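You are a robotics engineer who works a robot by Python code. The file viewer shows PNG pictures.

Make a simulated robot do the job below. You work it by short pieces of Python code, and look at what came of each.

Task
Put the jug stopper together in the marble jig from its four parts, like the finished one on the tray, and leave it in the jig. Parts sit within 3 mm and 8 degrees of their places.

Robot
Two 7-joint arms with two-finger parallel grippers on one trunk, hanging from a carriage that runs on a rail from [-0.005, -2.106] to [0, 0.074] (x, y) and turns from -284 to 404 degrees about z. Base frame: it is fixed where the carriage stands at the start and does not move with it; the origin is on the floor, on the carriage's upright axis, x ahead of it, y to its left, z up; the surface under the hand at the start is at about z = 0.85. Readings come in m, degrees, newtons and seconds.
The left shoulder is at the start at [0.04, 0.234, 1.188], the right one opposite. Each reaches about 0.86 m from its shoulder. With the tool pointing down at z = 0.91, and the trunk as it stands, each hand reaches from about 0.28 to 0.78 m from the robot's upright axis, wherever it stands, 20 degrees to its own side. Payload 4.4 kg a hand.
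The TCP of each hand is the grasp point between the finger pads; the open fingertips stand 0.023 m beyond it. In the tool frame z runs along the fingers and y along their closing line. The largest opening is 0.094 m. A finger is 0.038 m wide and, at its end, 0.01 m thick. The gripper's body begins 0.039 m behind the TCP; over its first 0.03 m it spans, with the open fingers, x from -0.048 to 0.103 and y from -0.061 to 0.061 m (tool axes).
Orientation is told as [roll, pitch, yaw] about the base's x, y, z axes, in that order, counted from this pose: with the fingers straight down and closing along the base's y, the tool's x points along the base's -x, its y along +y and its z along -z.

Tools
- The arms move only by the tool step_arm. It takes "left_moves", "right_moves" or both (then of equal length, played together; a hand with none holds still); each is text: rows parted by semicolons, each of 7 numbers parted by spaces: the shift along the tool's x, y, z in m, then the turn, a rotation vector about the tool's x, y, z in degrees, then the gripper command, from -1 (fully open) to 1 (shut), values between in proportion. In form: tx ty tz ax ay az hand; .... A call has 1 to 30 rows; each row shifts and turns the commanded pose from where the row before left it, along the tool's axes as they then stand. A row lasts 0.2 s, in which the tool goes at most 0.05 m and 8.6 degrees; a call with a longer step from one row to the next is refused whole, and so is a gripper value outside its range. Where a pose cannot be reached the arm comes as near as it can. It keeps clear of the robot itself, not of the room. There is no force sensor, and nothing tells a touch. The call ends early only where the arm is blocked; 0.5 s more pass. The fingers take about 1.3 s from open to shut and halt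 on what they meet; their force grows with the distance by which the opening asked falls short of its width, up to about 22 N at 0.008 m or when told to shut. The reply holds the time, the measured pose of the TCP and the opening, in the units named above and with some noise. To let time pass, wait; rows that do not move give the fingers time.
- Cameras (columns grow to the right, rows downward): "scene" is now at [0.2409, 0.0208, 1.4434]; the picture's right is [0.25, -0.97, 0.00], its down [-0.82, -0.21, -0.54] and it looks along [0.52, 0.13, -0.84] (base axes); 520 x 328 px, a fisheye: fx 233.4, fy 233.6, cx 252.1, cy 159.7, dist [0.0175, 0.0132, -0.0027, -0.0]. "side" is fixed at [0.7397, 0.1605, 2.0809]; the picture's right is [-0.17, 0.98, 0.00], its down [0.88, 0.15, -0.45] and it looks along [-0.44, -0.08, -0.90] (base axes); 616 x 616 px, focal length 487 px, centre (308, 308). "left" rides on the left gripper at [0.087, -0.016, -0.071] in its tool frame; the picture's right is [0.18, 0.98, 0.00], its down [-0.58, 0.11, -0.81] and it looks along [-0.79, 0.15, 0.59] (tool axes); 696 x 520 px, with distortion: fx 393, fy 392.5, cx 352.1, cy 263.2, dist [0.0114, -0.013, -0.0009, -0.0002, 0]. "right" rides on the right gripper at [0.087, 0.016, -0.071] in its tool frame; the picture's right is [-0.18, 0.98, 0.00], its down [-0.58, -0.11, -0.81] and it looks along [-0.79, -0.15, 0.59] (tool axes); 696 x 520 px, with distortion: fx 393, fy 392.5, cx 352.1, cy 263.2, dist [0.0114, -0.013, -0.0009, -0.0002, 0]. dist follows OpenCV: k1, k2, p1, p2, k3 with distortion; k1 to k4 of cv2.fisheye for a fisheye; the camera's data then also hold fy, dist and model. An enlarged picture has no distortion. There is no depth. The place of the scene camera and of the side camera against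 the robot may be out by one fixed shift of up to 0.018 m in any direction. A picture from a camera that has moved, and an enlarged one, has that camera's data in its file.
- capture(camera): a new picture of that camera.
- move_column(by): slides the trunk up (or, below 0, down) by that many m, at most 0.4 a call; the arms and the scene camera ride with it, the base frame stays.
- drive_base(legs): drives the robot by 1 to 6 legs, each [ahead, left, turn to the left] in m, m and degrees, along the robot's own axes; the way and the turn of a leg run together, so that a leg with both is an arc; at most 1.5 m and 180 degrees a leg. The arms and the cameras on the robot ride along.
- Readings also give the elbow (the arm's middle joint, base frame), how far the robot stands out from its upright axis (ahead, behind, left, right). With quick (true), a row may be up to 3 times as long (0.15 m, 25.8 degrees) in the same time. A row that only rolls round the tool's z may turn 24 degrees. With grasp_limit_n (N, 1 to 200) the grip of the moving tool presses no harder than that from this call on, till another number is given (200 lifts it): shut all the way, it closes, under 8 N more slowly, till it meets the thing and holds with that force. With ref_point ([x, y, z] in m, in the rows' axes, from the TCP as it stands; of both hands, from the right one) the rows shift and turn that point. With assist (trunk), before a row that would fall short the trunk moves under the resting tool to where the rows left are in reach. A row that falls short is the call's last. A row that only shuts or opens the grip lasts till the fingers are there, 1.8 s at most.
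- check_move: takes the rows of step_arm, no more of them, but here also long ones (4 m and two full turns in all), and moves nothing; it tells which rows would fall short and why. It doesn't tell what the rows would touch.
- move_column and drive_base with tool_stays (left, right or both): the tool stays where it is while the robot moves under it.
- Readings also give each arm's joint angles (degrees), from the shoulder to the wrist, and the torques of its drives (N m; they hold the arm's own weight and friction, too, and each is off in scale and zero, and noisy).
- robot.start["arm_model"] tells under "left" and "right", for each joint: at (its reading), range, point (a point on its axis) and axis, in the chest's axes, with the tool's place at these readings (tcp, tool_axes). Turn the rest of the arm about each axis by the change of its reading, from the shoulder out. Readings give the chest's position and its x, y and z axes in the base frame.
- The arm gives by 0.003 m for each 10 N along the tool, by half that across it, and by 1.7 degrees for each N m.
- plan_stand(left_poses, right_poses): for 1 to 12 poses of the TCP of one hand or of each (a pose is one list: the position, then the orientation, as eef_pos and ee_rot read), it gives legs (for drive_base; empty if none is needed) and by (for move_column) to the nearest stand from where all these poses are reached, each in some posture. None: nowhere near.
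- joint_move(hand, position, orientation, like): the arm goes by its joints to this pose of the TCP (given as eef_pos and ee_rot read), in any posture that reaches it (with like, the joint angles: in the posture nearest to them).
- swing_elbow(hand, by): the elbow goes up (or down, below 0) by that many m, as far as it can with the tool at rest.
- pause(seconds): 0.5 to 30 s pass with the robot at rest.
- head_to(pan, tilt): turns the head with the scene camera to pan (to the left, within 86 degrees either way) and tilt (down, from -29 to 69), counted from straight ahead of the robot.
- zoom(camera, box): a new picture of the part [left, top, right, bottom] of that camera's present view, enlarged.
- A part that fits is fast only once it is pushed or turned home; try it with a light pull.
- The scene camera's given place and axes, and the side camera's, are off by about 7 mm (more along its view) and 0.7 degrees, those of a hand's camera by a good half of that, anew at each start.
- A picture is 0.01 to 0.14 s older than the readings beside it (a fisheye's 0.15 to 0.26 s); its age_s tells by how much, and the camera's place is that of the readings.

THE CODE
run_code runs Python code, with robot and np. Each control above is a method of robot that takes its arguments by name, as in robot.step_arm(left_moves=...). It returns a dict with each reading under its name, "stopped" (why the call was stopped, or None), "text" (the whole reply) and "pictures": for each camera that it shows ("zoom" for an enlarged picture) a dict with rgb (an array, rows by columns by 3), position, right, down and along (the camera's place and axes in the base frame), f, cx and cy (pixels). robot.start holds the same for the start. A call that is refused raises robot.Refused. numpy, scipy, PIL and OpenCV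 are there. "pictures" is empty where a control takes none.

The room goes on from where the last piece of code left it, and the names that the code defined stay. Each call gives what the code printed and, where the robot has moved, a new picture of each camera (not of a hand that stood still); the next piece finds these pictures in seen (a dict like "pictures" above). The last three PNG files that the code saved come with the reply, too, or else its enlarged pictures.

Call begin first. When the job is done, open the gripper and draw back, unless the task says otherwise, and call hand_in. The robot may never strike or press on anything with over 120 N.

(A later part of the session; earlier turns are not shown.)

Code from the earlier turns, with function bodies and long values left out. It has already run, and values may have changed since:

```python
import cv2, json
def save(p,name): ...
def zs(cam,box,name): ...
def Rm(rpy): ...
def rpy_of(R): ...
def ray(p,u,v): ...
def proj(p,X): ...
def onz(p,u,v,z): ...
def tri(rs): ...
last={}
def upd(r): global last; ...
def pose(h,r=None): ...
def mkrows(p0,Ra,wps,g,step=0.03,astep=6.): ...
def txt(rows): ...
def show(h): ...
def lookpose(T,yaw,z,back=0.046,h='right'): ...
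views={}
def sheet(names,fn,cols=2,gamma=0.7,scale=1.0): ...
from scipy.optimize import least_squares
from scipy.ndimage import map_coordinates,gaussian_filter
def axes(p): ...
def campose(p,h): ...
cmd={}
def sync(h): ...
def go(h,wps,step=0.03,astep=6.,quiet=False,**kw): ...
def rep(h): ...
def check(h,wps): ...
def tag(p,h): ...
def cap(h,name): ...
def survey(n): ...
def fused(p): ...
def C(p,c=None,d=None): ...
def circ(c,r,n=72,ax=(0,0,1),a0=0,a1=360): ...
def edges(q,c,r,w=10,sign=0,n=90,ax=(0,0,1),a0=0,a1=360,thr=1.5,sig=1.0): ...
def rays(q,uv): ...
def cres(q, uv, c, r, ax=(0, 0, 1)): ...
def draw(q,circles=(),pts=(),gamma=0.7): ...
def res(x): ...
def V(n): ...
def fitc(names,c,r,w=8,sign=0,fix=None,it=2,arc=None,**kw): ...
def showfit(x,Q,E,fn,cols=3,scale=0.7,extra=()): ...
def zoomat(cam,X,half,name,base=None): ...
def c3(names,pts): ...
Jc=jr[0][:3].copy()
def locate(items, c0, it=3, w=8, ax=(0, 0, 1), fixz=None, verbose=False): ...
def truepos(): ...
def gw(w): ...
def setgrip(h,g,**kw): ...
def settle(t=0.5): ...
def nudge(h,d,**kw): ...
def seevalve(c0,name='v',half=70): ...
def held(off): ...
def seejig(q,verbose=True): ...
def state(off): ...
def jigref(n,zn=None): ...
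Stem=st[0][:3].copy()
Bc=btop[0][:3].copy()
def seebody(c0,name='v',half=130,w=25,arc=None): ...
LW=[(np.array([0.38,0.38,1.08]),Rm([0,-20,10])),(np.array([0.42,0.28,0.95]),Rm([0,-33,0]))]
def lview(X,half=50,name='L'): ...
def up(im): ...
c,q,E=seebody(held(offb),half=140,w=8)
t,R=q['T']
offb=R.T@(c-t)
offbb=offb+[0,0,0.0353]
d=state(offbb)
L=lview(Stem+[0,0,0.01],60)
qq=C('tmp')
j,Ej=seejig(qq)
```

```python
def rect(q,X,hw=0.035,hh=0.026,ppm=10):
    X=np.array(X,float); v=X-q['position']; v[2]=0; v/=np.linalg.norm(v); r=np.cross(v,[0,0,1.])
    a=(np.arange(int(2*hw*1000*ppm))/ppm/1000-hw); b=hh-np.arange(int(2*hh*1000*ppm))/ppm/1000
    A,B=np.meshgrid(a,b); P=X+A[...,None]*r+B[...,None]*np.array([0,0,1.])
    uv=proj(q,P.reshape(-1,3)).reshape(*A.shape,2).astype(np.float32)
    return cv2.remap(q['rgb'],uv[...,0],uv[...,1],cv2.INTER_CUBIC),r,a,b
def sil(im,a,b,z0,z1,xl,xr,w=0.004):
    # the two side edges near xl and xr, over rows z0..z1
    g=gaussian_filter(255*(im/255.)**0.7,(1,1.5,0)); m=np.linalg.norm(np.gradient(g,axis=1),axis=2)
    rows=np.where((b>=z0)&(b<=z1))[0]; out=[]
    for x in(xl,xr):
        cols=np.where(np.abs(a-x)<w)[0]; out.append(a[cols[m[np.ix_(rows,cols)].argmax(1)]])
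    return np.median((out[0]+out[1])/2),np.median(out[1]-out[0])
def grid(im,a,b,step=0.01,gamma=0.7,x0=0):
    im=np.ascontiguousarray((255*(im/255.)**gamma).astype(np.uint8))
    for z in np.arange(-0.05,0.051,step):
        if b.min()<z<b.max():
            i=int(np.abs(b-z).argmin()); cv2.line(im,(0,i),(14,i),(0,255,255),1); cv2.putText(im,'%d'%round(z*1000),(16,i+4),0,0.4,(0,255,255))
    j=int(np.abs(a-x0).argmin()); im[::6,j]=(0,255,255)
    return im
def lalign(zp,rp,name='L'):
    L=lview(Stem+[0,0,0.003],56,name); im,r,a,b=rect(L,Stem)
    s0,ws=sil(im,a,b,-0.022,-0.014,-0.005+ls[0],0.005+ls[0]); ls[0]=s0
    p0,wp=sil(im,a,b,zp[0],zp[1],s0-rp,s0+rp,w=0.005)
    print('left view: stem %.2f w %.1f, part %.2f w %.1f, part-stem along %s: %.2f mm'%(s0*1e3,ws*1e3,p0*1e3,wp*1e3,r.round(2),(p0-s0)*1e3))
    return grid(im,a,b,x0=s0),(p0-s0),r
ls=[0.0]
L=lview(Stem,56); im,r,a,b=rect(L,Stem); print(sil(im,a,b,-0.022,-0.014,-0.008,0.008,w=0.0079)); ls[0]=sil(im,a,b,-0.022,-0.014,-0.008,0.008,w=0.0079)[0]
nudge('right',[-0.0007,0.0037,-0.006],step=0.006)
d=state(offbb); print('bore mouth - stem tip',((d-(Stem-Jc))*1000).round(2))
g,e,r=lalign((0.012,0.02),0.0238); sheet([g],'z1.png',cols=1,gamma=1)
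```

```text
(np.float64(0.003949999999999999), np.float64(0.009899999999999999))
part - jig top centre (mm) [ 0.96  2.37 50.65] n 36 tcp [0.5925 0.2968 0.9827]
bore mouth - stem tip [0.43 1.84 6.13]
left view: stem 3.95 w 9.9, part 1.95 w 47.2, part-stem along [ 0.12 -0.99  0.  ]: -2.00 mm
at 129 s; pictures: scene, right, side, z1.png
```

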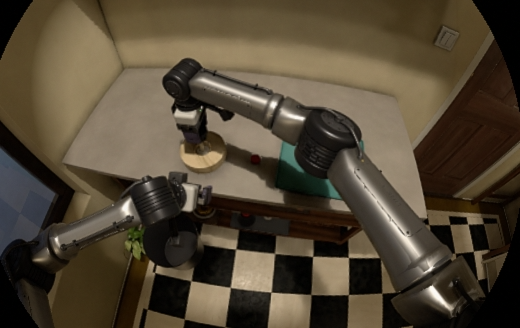

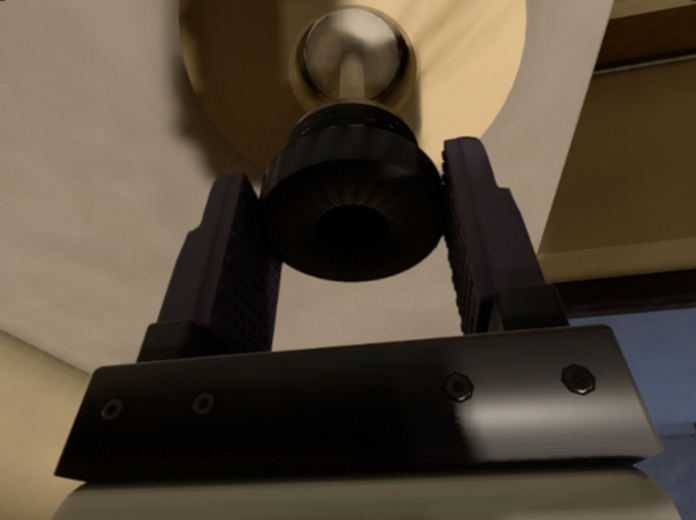

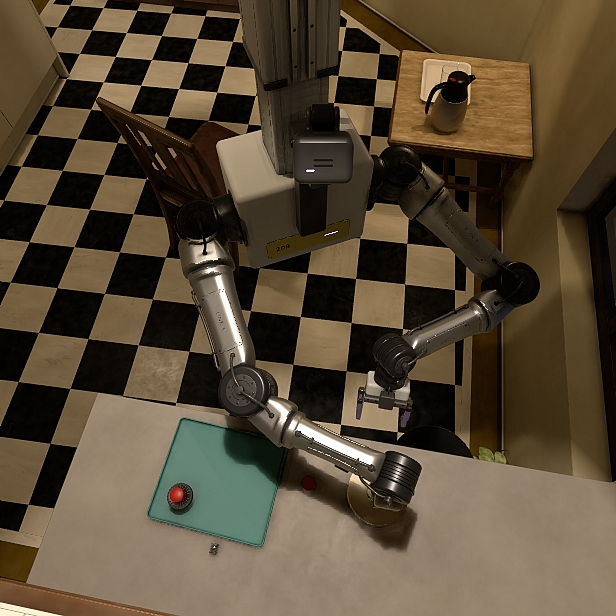

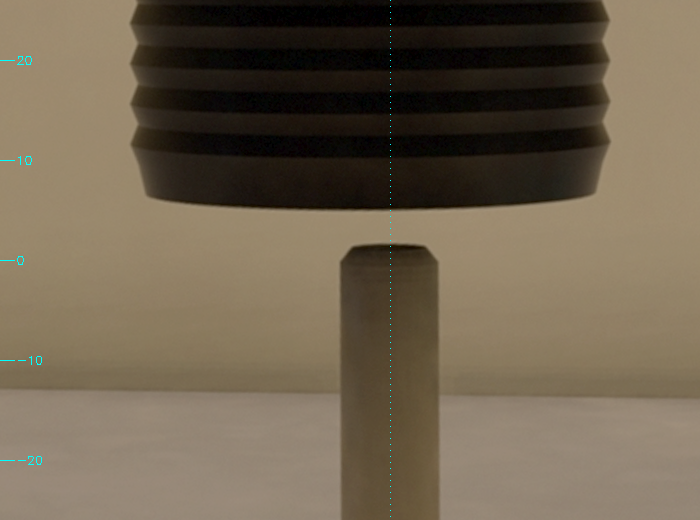

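```python
def err_body():
    d=state(offbb)-(Stem-Jc); print('   bore mouth - stem tip',(d*1000).round(2)); return d
d=err_body()
for i in range(5):
    if np.hypot(*d[:2])<0.0004 and d[2]<0.004: break
    dz=-min(0.0015,max(0,d[2]-0.0025))
    nudge('right',[-d[0]*0.8,-d[1]*0.8,dz]); d=err_body()
g,e,r=lalign((0.008,0.016),0.0238); sheet([g],'z1.png',cols=1,gamma=1)
```

```text
part - jig top centre (mm) [ 0.96  2.41 50.63] n 40 tcp [0.5925 0.2968 0.9827]
   bore mouth - stem tip [0.43 1.87 6.11]
part - jig top centre (mm) [ 1.03  1.23 49.26] n 38 tcp [0.5925 0.2959 0.9821]
   bore mouth - stem tip [0.5  0.69 4.74]
part - jig top centre (mm) [ 0.92  1.13 48.01] n 38 tcp [0.5927 0.2963 0.9802]
   bore mouth - stem tip [0.39 0.6  3.49]
part - jig top centre (mm) [ 0.36  0.05 46.21] n 42 tcp [0.5914 0.2948 0.9781]
   bore mouth - stem tip [-0.17 -0.49  1.69]
part - jig top centre (mm) [ 0.4   0.28 46.44] n 42 tcp [0.5914 0.2949 0.9782]
   bore mouth - stem tip [-0.14 -0.26  1.92]
left view: stem 3.95 w 9.9, part 4.00 w 47.3, part-stem along [ 0.12 -0.99  0.  ]: 0.05 mm
at 133 s; pictures: scene, right, side, z1.png
```

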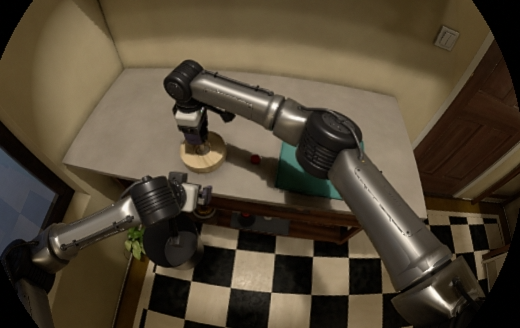

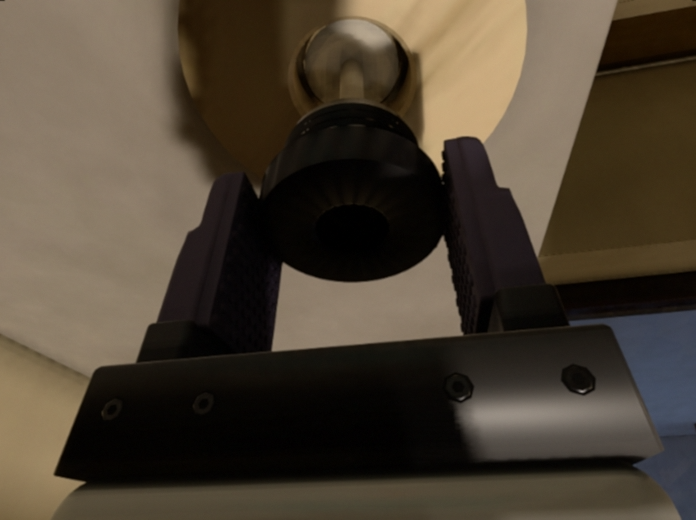

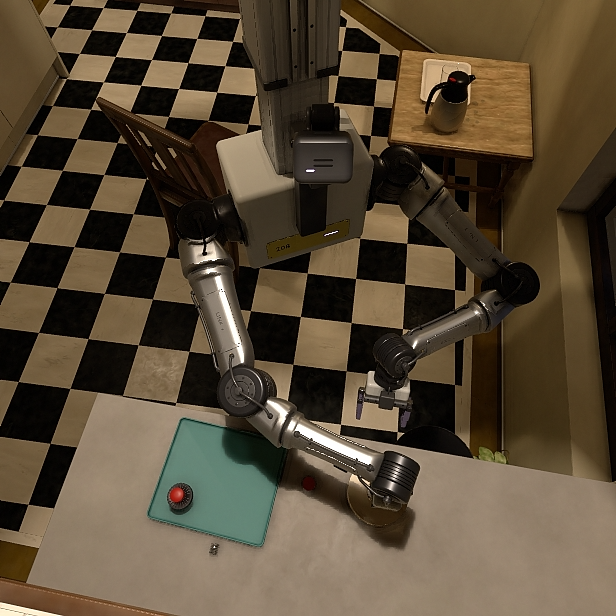

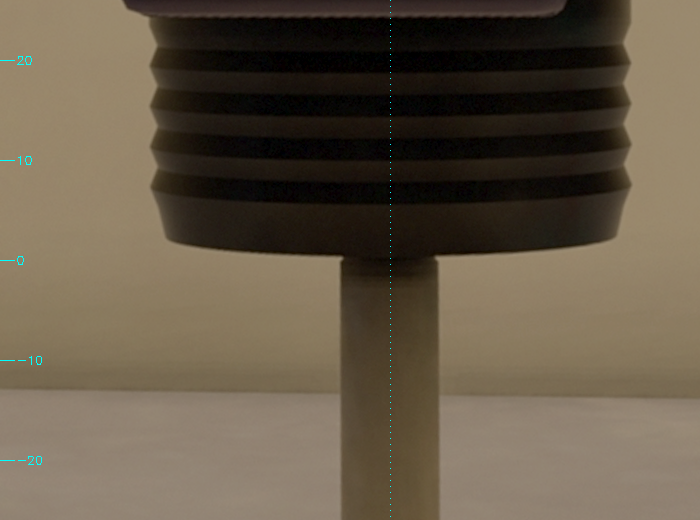

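```python
zc0=cmd['right'][0][2]; z0=d[2]
for dz in [0.003,0.003,0.005,0.007,0.008,0.008,0.007]:
    k=0.5
    nudge('right',[-d[0]*k,-d[1]*k,-dz],step=0.003); d=err_body()
    lag=(d[2]-z0)-(cmd['right'][0][2]-zc0); print('   lag %.1f'%(lag*1e3),last['right_joint torques'])
    if lag>0.003: print('lagging'); break
L=lview(Stem-[0,0,0.025],56); im,r,a,b=rect(L,Stem-[0,0,0.025]); sheet([grid(im,a,b,x0=ls[0])],'z1.png',cols=1,gamma=1)
```

```text
part - jig top centre (mm) [ 0.38  0.83 43.68] n 44 tcp [0.5913 0.2944 0.9758]
   bore mouth - stem tip [-0.16  0.29 -0.84]
   lag 0.2 [20.17, 0.4, 4.54, 6.23, -0.08, 0.14, -0.18]
part - jig top centre (mm) [ 0.36  0.85 40.06] n 41 tcp [0.591  0.2946 0.9723]
   bore mouth - stem tip [-0.17  0.31 -4.46]
   lag -0.4 [19.88, 0.75, 4.93, 6.59, -0.16, 0.18, -0.22]
part - jig top centre (mm) [ 0.38  0.79 35.89] n 40 tcp [0.5918 0.295  0.9678]
   bore mouth - stem tip [-0.15  0.26 -8.63]
   lag 0.4 [19.88, 0.18, 5.05, 6.04, -0.09, 0.14, -0.22]
part - jig top centre (mm) [ 0.22  0.61 28.31] n 42 tcp [0.5915 0.2954 0.9597]
   bore mouth - stem tip [ -0.31   0.07 -16.21]
   lag -0.1 [20.04, 0.86, 5.12, 5.91, -0.11, 0.17, -0.16]
part - jig top centre (mm) [ 1.14  0.39 19.84] n 42 tcp [0.5927 0.2938 0.9519]
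   bore mouth - stem tip [  0.61  -0.14 -24.68]
   lag -0.6 [19.53, 0.92, 5.17, 6.47, -0.12, 0.14, -0.19]
part - jig top centre (mm) [ 1.23  0.24 12.31] n 43 tcp [0.5919 0.2948 0.9437]
   bore mouth - stem tip [  0.7   -0.29 -32.21]
   lag -0.1 [19.9, 0.5, 4.69, 6.42, -0.09, 0.22, -0.18]
part - jig top centre (mm) [ 0.32 -0.04  6.55] n 45 tcp [0.5909 0.2938 0.9382]
   bore mouth - stem tip [ -0.21  -0.58 -37.97]
   lag 1.1 [20.41, 0.07, 4.88, 6.27, -0.11, 0.19, -0.25]
at 143 s; pictures: scene, right, side, z1.png
```

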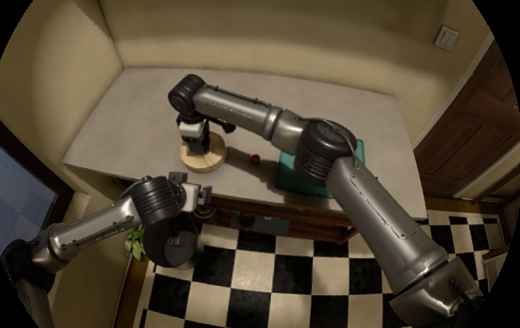

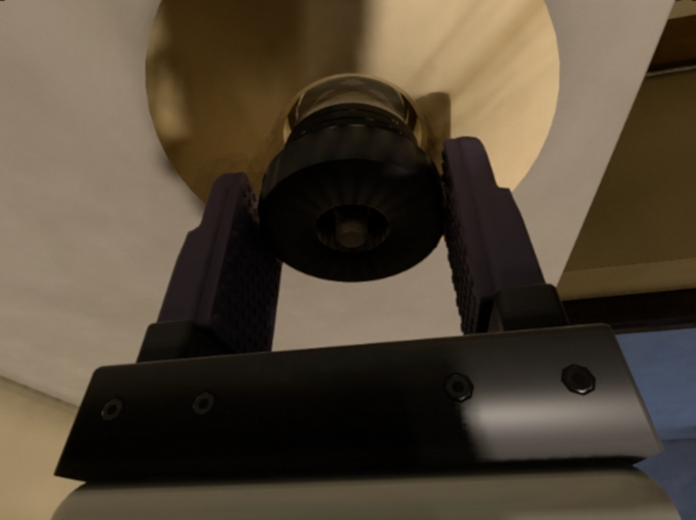

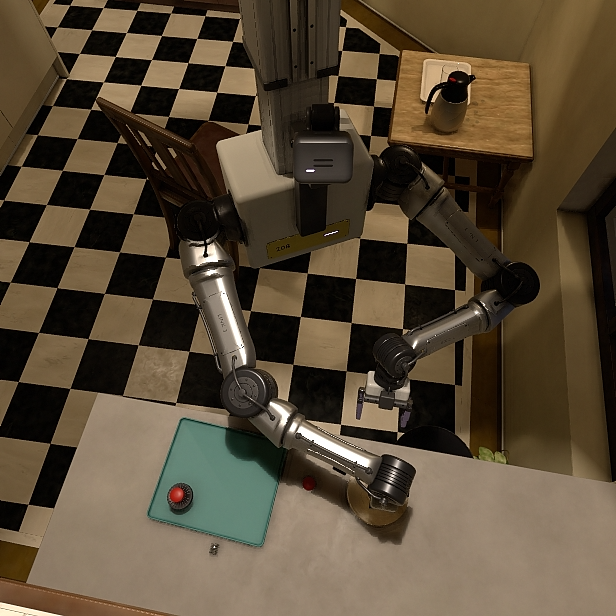

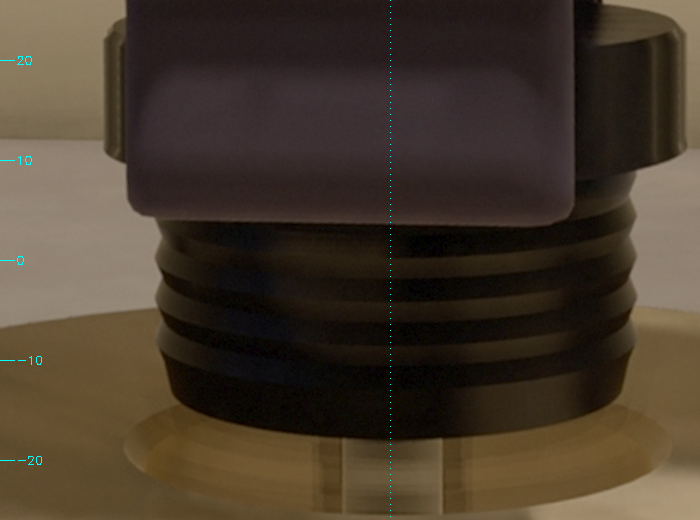

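```python
for dz in [0.006,0.006,0.005,0.003,0.002,0.002]:
    e=d[:2]+(Stem-Jc)[:2]*0.5
    nudge('right',[-e[0]*.5,-e[1]*.5,-dz],step=0.003); d=err_body()
    lag=(d[2]-z0)-(cmd['right'][0][2]-zc0); print('   lag %.1f'%(lag*1e3),last['right_joint torques'])
    if lag>0.0022: print('lagging'); break
c,q,E=seebody(held(offb),half=140,w=8)
```

```text
part - jig top centre (mm) [ 0.16  0.87 -0.7 ] n 52 tcp [0.5912 0.2951 0.9308]
   bore mouth - stem tip [ -0.37   0.34 -45.22]
   lag -0.1 [19.79, 0.09, 4.93, 6.57, -0.1, 0.13, -0.16]
part - jig top centre (mm) [ 0.09  0.87 -6.76] n 73 tcp [0.5917 0.2957 0.9261]
   bore mouth - stem tip [ -0.44   0.33 -51.27]
   lag -0.2 [19.46, 0.08, 5.27, 6.5, -0.09, 0.18, -0.18]
part - jig top centre (mm) [  0.97  -0.07 -12.03] n 69 tcp [0.5925 0.2947 0.9194]
   bore mouth - stem tip [  0.44  -0.6  -56.55]
   lag -0.5 [19.57, -0.11, 4.73, 6.36, -0.15, 0.15, -0.2]
part - jig top centre (mm) [  0.08   1.34 -14.11] n 73 tcp [0.5918 0.2951 0.9175]
   bore mouth - stem tip [ -0.46   0.8  -58.63]
   lag 0.4 [18.28, 0.62, 4.26, 6.15, -0.08, 0.1, -0.23]
part - jig top centre (mm) [  0.3    1.22 -14.21] n 70 tcp [0.592  0.295  0.9174]
   bore mouth - stem tip [ -0.23   0.69 -58.73]
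   lag 2.3 [16.55, 1.52, 3.47, 4.85, -0.28, 0.06, -0.26]
lagging
  locate [0.5923 0.2947 0.9092] n 193 med 0.07
  in tool (mm) [ 0.24 -0.2   8.19]  base rel [ 0.2  -0.22 -8.19]
at 149 s; pictures: scene, right, side, 379_zoom.png
```

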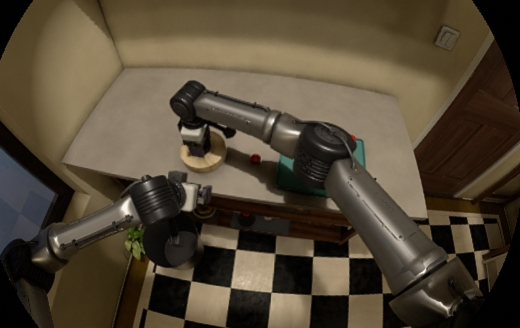

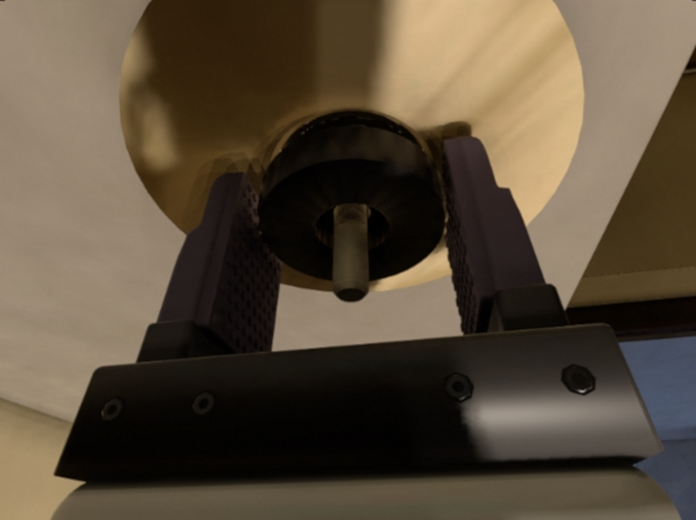

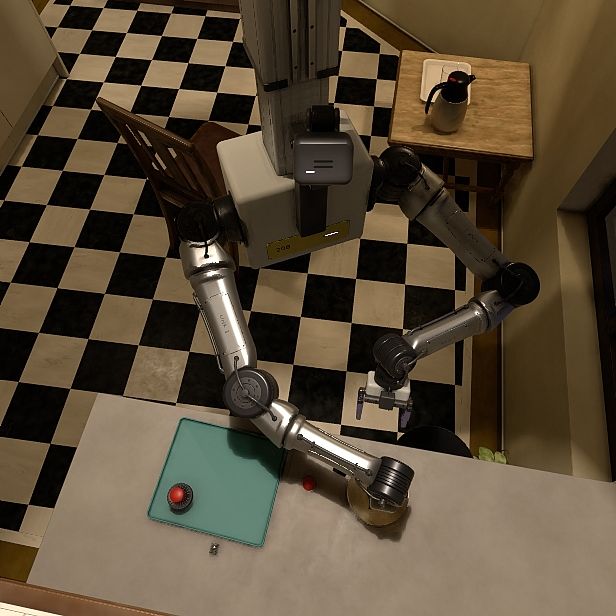

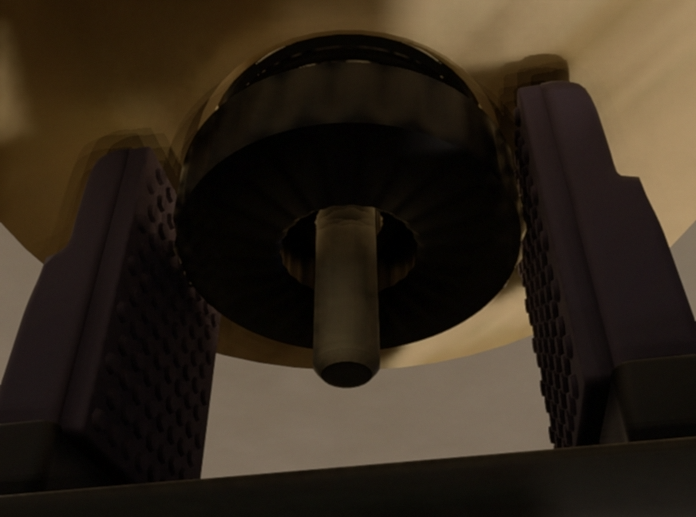

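```python
nudge('right',[0,0,0.0015])
setgrip('right',gw(0.08))
nudge('right',[0,0,0.075],step=0.015)
L=lview(Stem-[0,0,0.02],56,'Lbody'); im,r,a,b=rect(L,Stem-[0,0,0.02]); g1=grid(im,a,b,x0=ls[0])
b_=cap('right','e0'); zoomat('right',[Jc[0],Jc[1],0.915],110,'e0j',b_)
Sp=np.array([0.768,-0.048,0.862])
W=[(np.array([0.66,0.1,1.02]),Rm([0,0,60])),lookpose(Sp,30,0.96,back=0.04)]
print(check('right',W))
for y in [-40,90,140]: print(y,check('right',[lookpose(Sp,y,0.96,back=0.04)]))
go('right',W); settle()
b_=cap('right','s0'); zoomat('right',Sp,55,'s0s',b_)
sheet([g1,views['e0j']['rgb'],views['s0s']['rgb']],'z1.png',gamma=0.8)
```

```text
width 0.0799 None
every row is in reach
-40 every row is in reach
90 every row is in reach
140 every row is in reach
right cmd [ 0.7294 -0.0611  0.96  ] [ 0.  0. 30.] w 0.0799 q [69.9, 49.7, -66.9, 73.7, 75.9, -93.2, 20.8] chest 1.1889
   read-cmd [0.9 1.5 1.1] [ 0.21  0.24 -0.5 ]  cam-cmd [ 0.8  0.9 -1.6] [ 0.23  0.18 -0.48]
at 157 s; pictures: scene, right, side, z1.png
```

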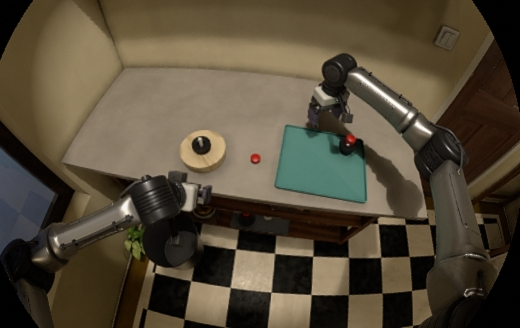

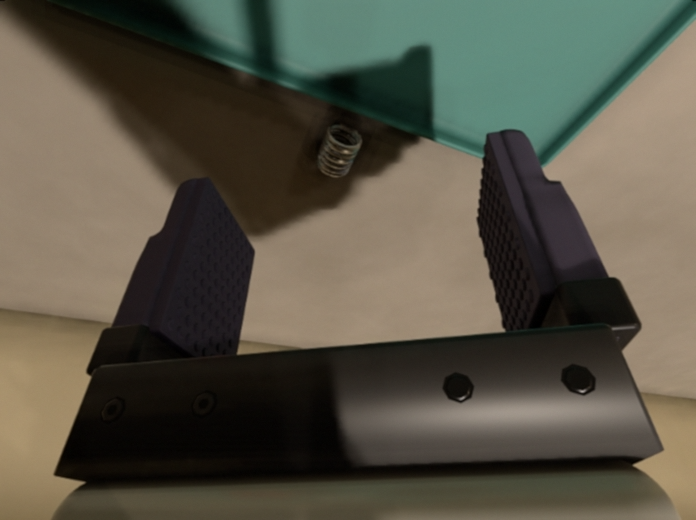

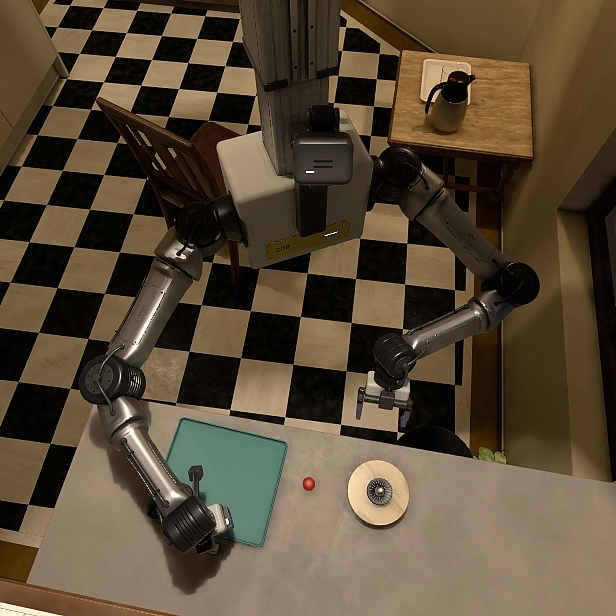

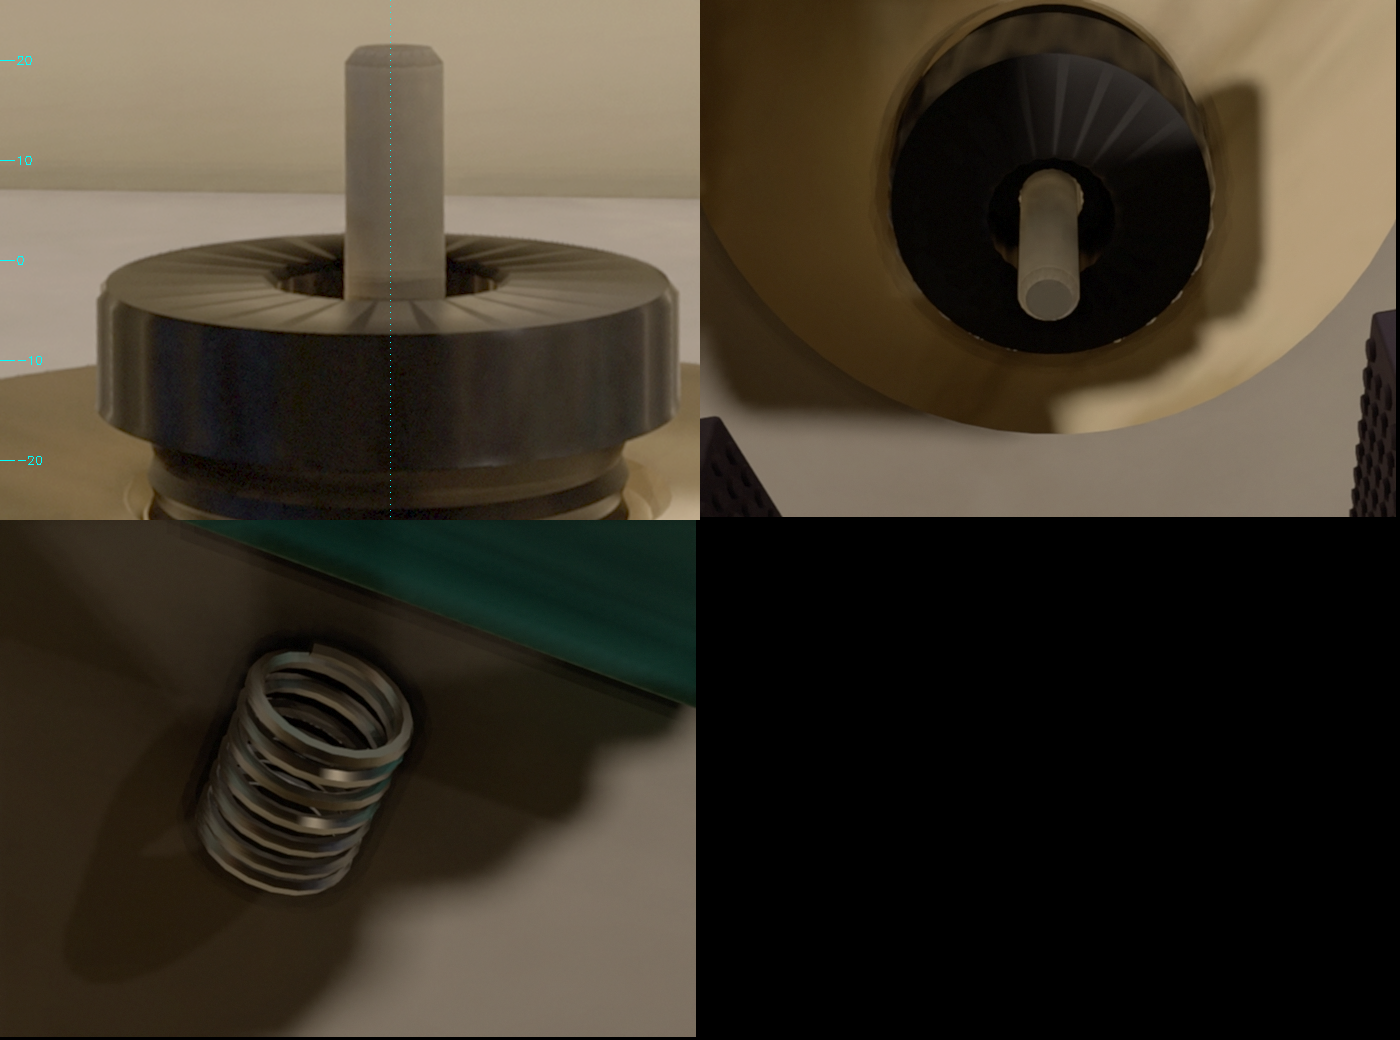

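```python
for n,y in [('s1',90),('s2',165)]:
    W=[lookpose(Sp,y,0.96 if y==90 else 0.95,back=0.03 if y==90 else 0.01)]
    print(check('right',W)); go('right',W); settle()
    b_=cap('right',n); zoomat('right',Sp,55,n+'s',b_)
sheet(['s0s','s1s','s2s','s1'],'z1.png')
```

```text
every row is in reach
right cmd [ 0.76  -0.078  0.96 ] [ 0.  0. 90.] w 0.0799 q [73.5, 48.7, -71.2, 65.3, 77.8, -91.0, -45.8] chest 1.1878
   read-cmd [ 0.8 -0.3 -2.4] [0.2 0.1 0. ]  cam-cmd [-0.6  0.6 -1.6] [ 0.26  0.2  -0.  ]
every row is in reach
right cmd [ 0.7756 -0.0583  0.95  ] [  0.   0. 165.] w 0.0799 q [75.2, 43.7, -73.9, 57.0, 78.3, -88.9, -123.5] chest 1.1883
   read-cmd [ 1.8  0.5 -1.3] [ 0.25  0.14 -0.1 ]  cam-cmd [ 1.1  0.3 -1.4] [ 0.27  0.07 -0.01]
at 163 s; pictures: scene, right, side, z1.png
```

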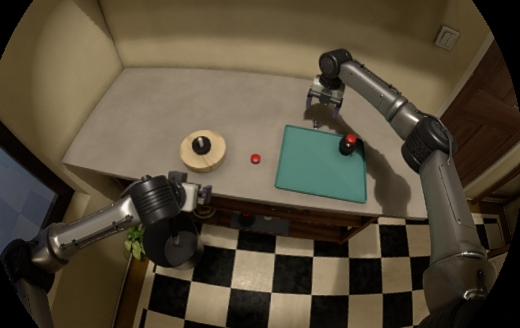

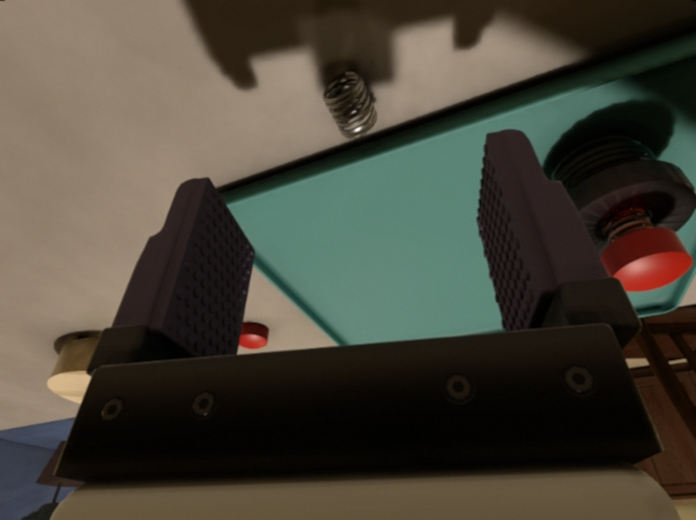

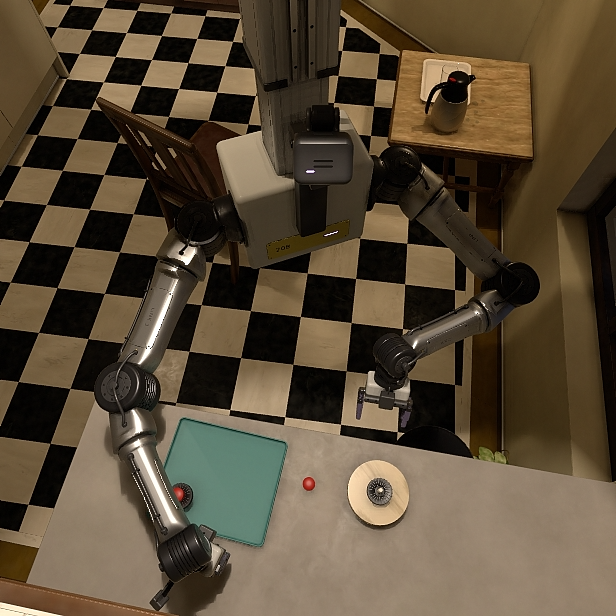

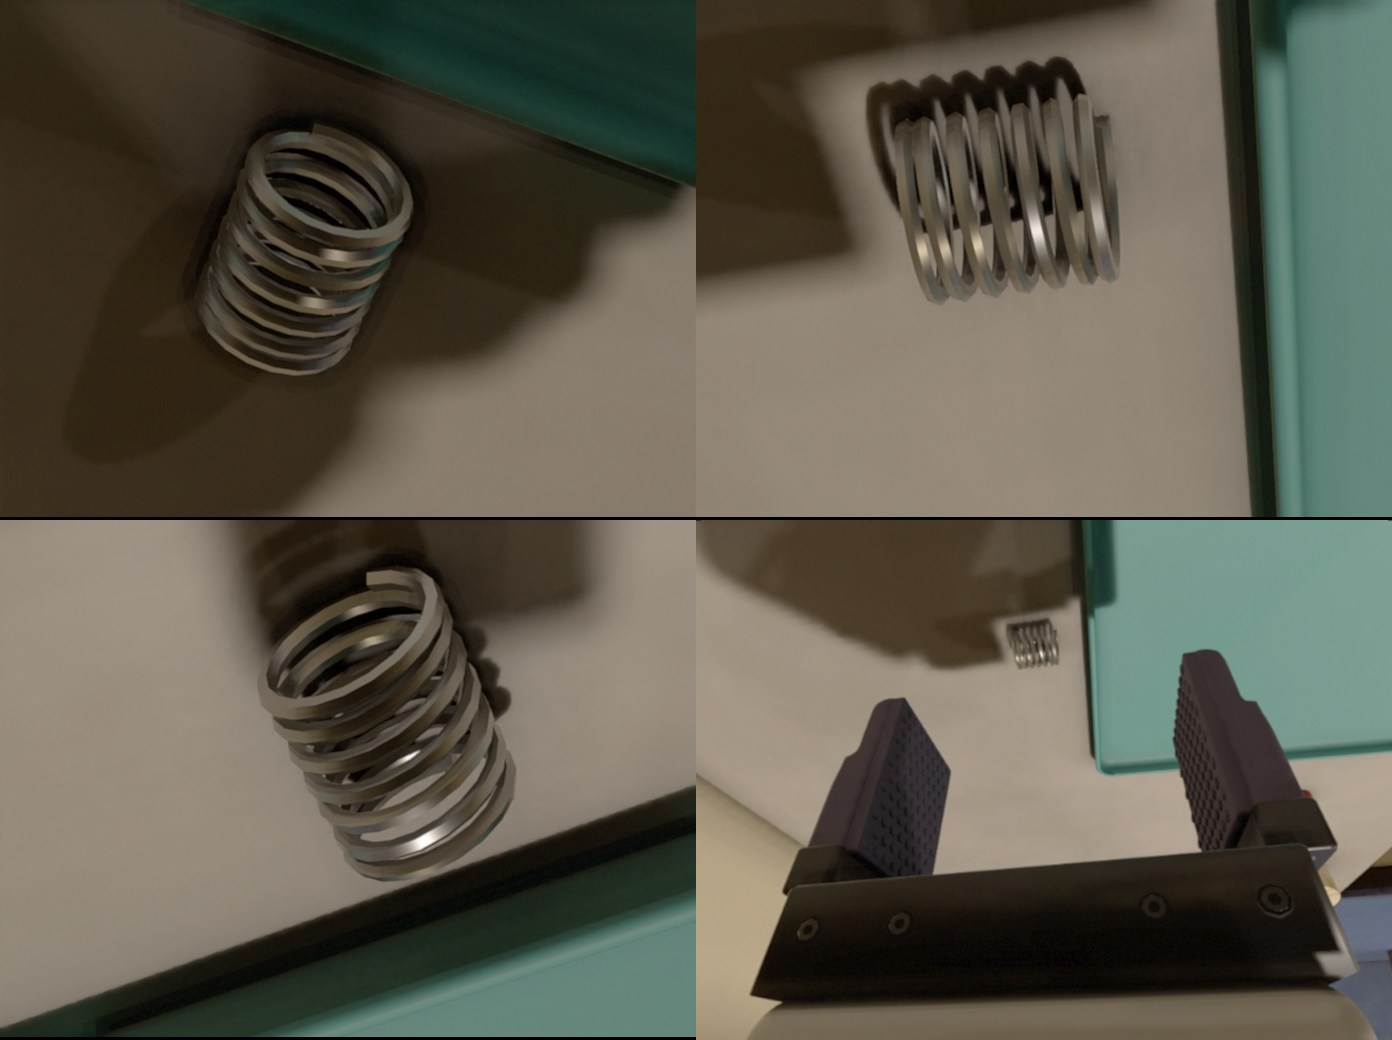

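```python
tang=[('s1s',[(228,117),(290,108),(385,95),(240,304),(295,296),(392,284)]),('s0s',[(246,165),(222,230),(201,295),(412,207),(385,275),(358,336)]),('s2s',[(259,172),(301,258),(345,337),(441,72),(480,165),(515,250)])]
def f(x):
    c=x[:3]; ax=np.array([np.cos(x[3]),np.sin(x[3]),0]); o=[]
    for n,P in tang:
        q=V(n)
        for d in rays(q,P):
            nn=np.cross(d,ax); nn/=np.linalg.norm(nn); o.append(abs((c-q['position'])@nn)-x[4])
    q=V('s1s')
    for (u,v),sg in [((204,190),1),((420,200),-1)]:
        oo,d=ray(q,u,v); X=oo+d*((c-oo)@d-x[4]*0.7); o.append((X-c)@ax-sg*x[5]/2)
    return np.array(o)*1000
s=least_squares(f,[0.768,-0.048,0.862,-0.05,0.009,0.022],x_scale=0.001); print(s.x,np.degrees(s.x[3]),s.fun.round(2))
Sp=s.x[:3].copy(); syaw=np.degrees(s.x[3]); sr=s.x[4]; sl=s.x[5]; sax=np.array([np.cos(s.x[3]),np.sin(s.x[3]),0])
sheet([draw(V(n),[(Sp+sax*sl/2,sr,sax),(Sp-sax*sl/2,sr,sax)]) for n in ['s0s','s1s','s2s']],'z1.png',gamma=1)
for z in [0.853,0.858,0.863]:
    print(z,onz(V('s1s'),528,200,z),onz(V('s1s'),565,200,z),onz(V('s0s'),400,75,z),onz(V('s2s'),400,365,z),onz(V('s2s'),450,450,z))
print(onz(V('s1'),1100-696,770-520,0.86),onz(V('s0'),535,170,0.86))
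```

```text
[ 0.7701 -0.0519  0.8563 -0.0106  0.0094  0.0216] -0.6091297861506362 [ 0.13 -0.   -0.28 -0.08 -0.04  0.24 -0.43 -0.33 -0.55  0.14  0.49  0.53
 -0.85 -0.26 -0.15  0.84  0.5   0.11 -0.   -0.  ]
0.853 [ 0.7485 -0.0453  0.853 ] [ 0.7446 -0.0445  0.853 ] [ 0.7506 -0.048   0.853 ] [ 0.7491 -0.0445  0.853 ] [ 0.7366 -0.0447  0.853 ]
0.858 [ 0.7484 -0.0488  0.858 ] [ 0.7446 -0.0481  0.858 ] [ 0.7475 -0.0492  0.858 ] [ 0.7525 -0.0461  0.858 ] [ 0.7403 -0.0463  0.858 ]
0.863 [ 0.7483 -0.0523  0.863 ] [ 0.7445 -0.0516  0.863 ] [ 0.7445 -0.0504  0.863 ] [ 0.7558 -0.0477  0.863 ] [ 0.7441 -0.0479  0.863 ]
[0.7472 0.0498 0.86  ] [0.7482 0.0551 0.86  ]
at 163 s; pictures: z1.png
```

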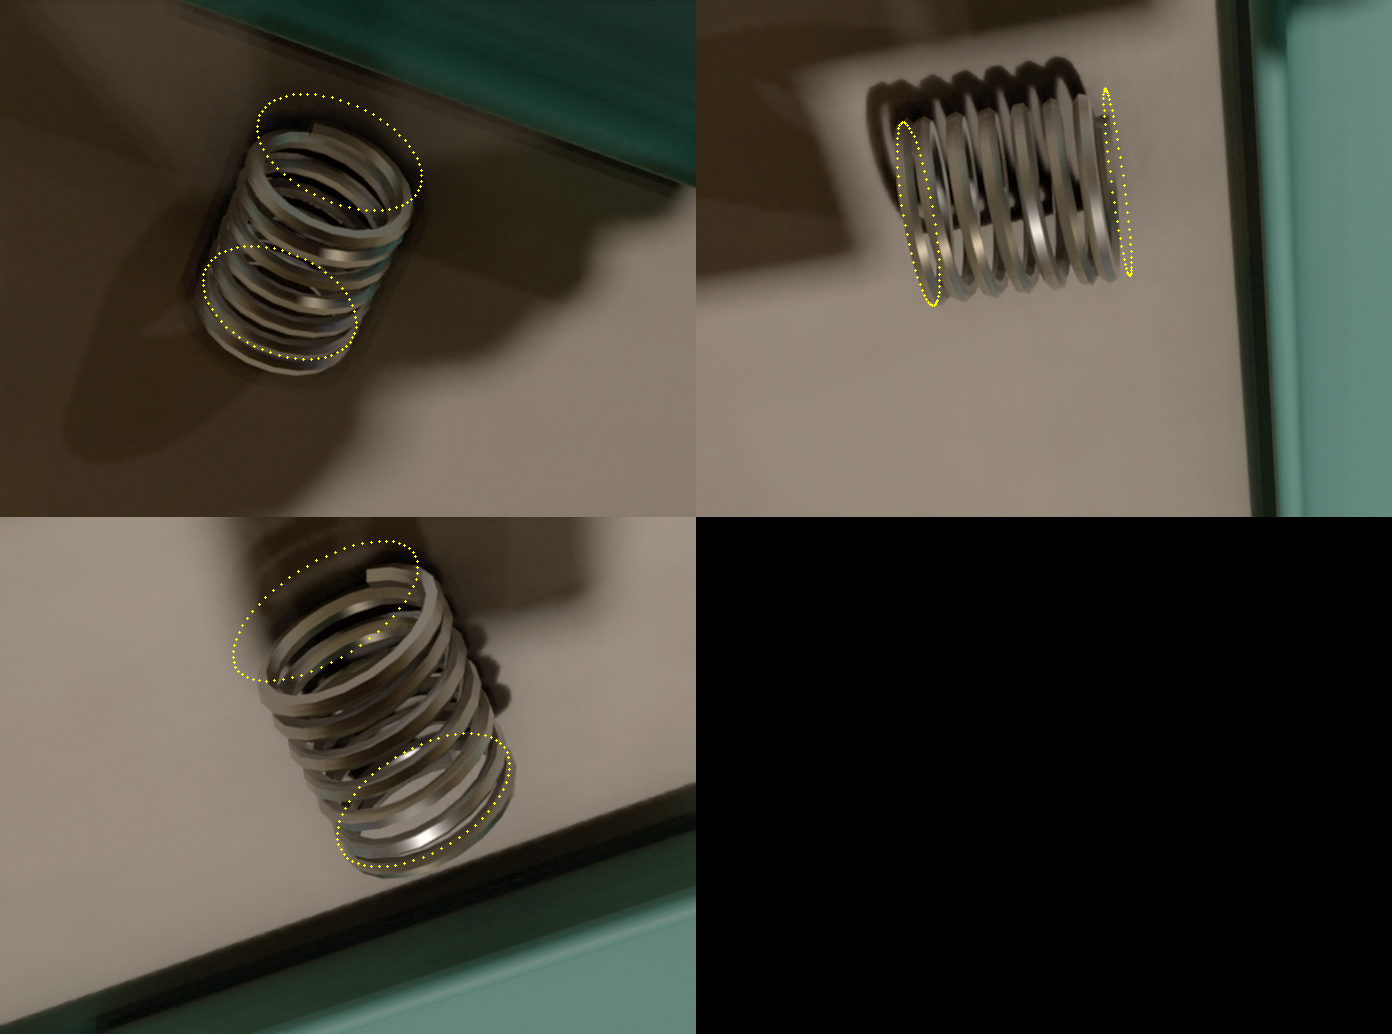

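```python
ends=[('s0s',-1,[(246,168),(412,207),(330,125),(338,243)]),('s0s',1,[(292,373),(225,350)]),('s2s',1,[(390,52),(320,187),(259,168),(440,78)]),('s2s',-1,[(400,360),(470,328)])]
def f2(x):
    c=x[:3]; ax=np.array([np.cos(x[3]),np.sin(x[3]),0]); o=list(f(x))
    for n,sg,P in ends: o+=list(cres(V(n),P,c+ax*sg*(x[5]/2-0.0005),x[4],ax)*1000)
    return np.array(o)
s=least_squares(f2,[0.770,-0.048,0.861,-0.05,0.009,0.022],x_scale=0.001); print(s.x,np.degrees(s.x[3]),s.fun.round(2))
Sp=s.x[:3].copy(); syaw=np.degrees(s.x[3]); sr=s.x[4]; sl=s.x[5]; sax=np.array([np.cos(s.x[3]),np.sin(s.x[3]),0])
sheet([draw(V(n),[(Sp+sax*sl/2,sr,sax),(Sp-sax*sl/2,sr,sax)]) for n in ['s0s','s1s','s2s']],'z1.png',gamma=1)
# pitch>0: hand leans away from its camera (camera high)
for yaw in [180+syaw,syaw]:
    for th in [20,30,45,55]:
        R=Rm([0,th,yaw]); print('pick',round(yaw),th,R[:,2].round(2),check('right',[(Sp+[0,0,0.06],R),(Sp+[0,0,0.02],R)]))
```

```text
[ 0.7701 -0.0532  0.8597 -0.0381  0.0093  0.0207] -2.180746479264914 [ 0.76  0.79  0.75 -0.83 -0.92 -0.87 -0.81 -0.95 -1.42  0.22  0.81  1.1
 -0.37 -0.05 -0.19  0.16  0.09 -0.04  0.03 -0.7   0.38  0.42 -0.09  1.03
  0.39  0.56 -0.35  0.49 -0.53  0.16  0.3   0.08]
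pick 178 20 [ 0.34 -0.01 -0.94] every row is in reach
pick 178 30 [ 0.5  -0.02 -0.87] every row is in reach
pick 178 45 [ 0.71 -0.03 -0.71] every row is in reach
pick 178 55 [ 0.82 -0.03 -0.57] every row is in reach
pick -2 20 [-0.34  0.01 -0.94] right hand would fall short: row 5 (row 5: the arm is stretched; short by 0.006 m and 0.0 degrees; the last pose is in reach with the trunk moved by -0.05 m; with assist the robot looks for a place from which the rows are in reach)
pick -2 30 [-0.5   0.02 -0.87] right hand would fall short: row 3, 4, 5 (row 3: the arm is stretched; short by 0.006 m and 25.0 degrees; no clear posture reaches the last pose from here; it does with the tool turned by [-1.0, -30.0, 0.0] degrees about the base axes; with assist the robot looks for a place from which the rows are in reach)
pick -2 45 [-0.71  0.03 -0.71] right hand would fall short: row 2, 3, 4, 5 (row 2: the arm is stretched; short by 0.003 m and 13.0 degrees; no clear posture reaches the last pose from here; with assist the robot looks for a place from which the rows are in reach)
pick -2 55 [-0.82  0.03 -0.57] right hand would fall short: row 2, 3, 4, 5 (row 2: the arm is stretched; short by 0.004 m and 22.0 degrees; no clear posture reaches the last pose from here; with assist the robot looks for a place from which the rows are in reach)
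at 163 s; pictures: scene, side, z1.png
```

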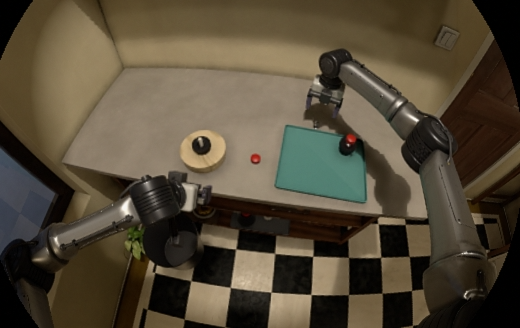

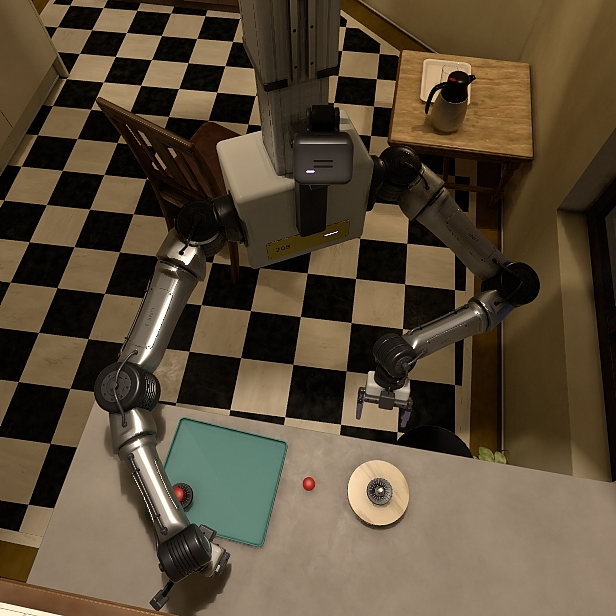

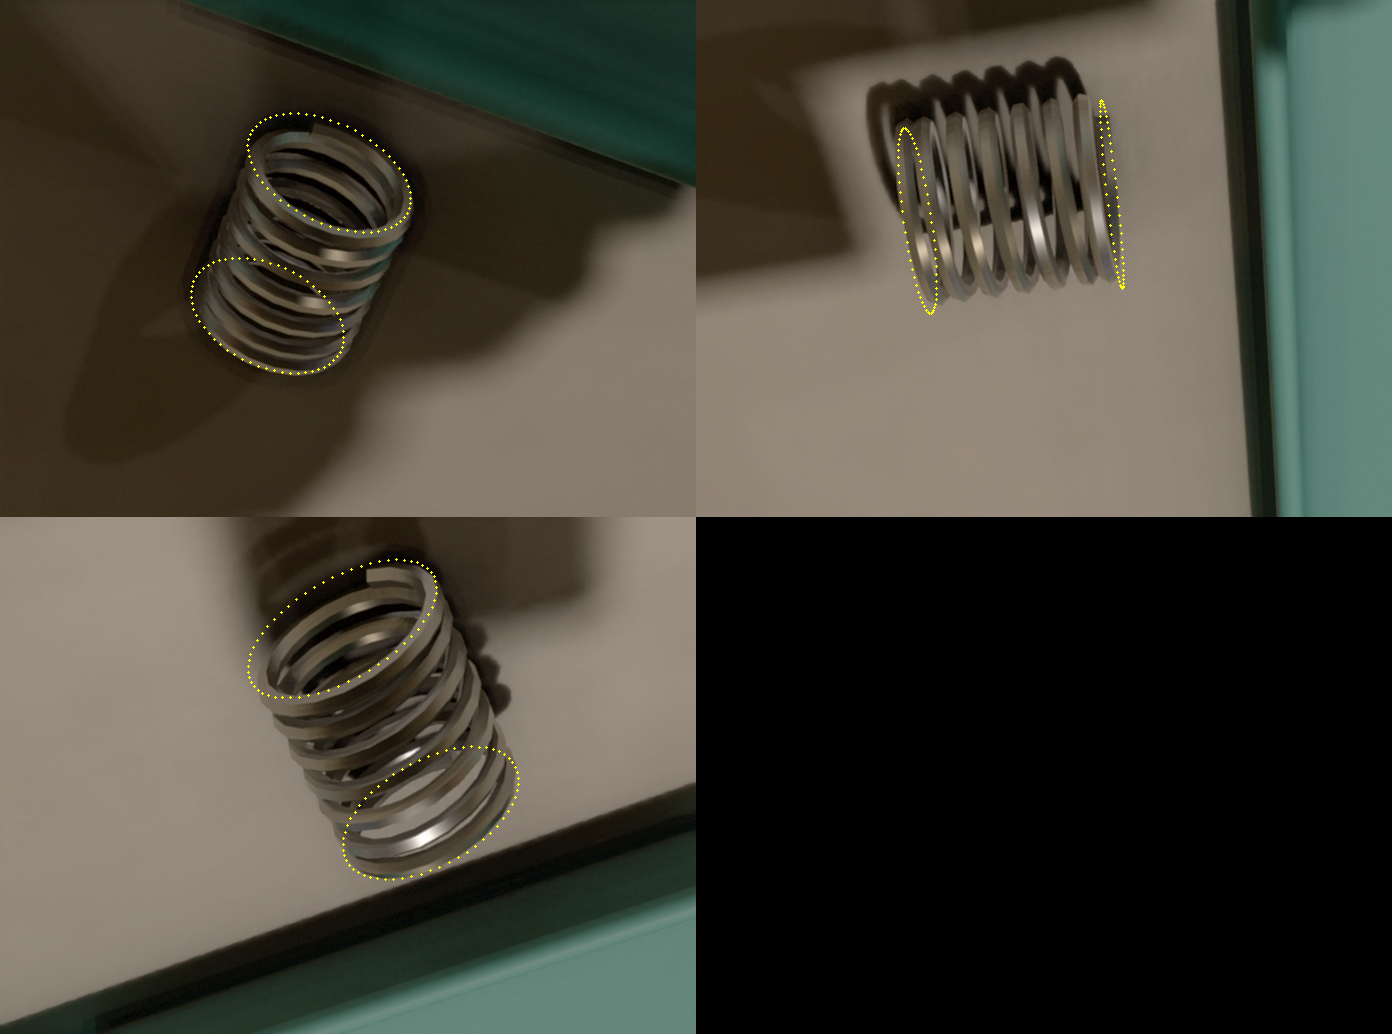

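```python
def toolcam(p):
    q=dict(C(p)); t,R=q['T']
    q['position']=R.T@(q['position']-t)
    for k in('right','down','along'): q[k]=R.T@q[k]
    return q
tq=toolcam('a0')
for (u,v),y in [((237,253),-0.047),((187,181),-0.047),((499,217),0.047),((514,130),0.047)]:
    o,d_=ray(tq,u,v); print((o+d_*(y-o[1])/d_[1])*1000)
th=50
for yaw in [0,45,70,90,120]:
    R=Rm([0,-(90-th),yaw]); print('place',yaw,R[:,2].round(2),check('right',[(np.array([0.66,0.05,1.05]),Rm([0,0,120])),(Stem+[0,0,0.07],R),(Stem+[0,0,0.005],R)]))
p=zoomat('side',[0.76,-0.07,1.0],60,'t'); p2=zoomat('scene',[0.76,-0.07,0.97],45,'t2')
sheet([p['rgb'],p2['rgb']],'z1.png')
```

```text
[-16.612  -47.      19.6373]
[ 19.4959 -47.      19.6533]
[-13.8369  47.      18.9936]
[20.3088 47.     18.9535]
place 0 [ 0.64  0.   -0.77] every row is in reach
place 45 [ 0.45  0.45 -0.77] every row is in reach
place 70 [ 0.22  0.6  -0.77] every row is in reach
place 90 [ 0.    0.64 -0.77] every row is in reach
place 120 [-0.32  0.56 -0.77] every row is in reach
at 163 s; pictures: scene, side, z1.png
```

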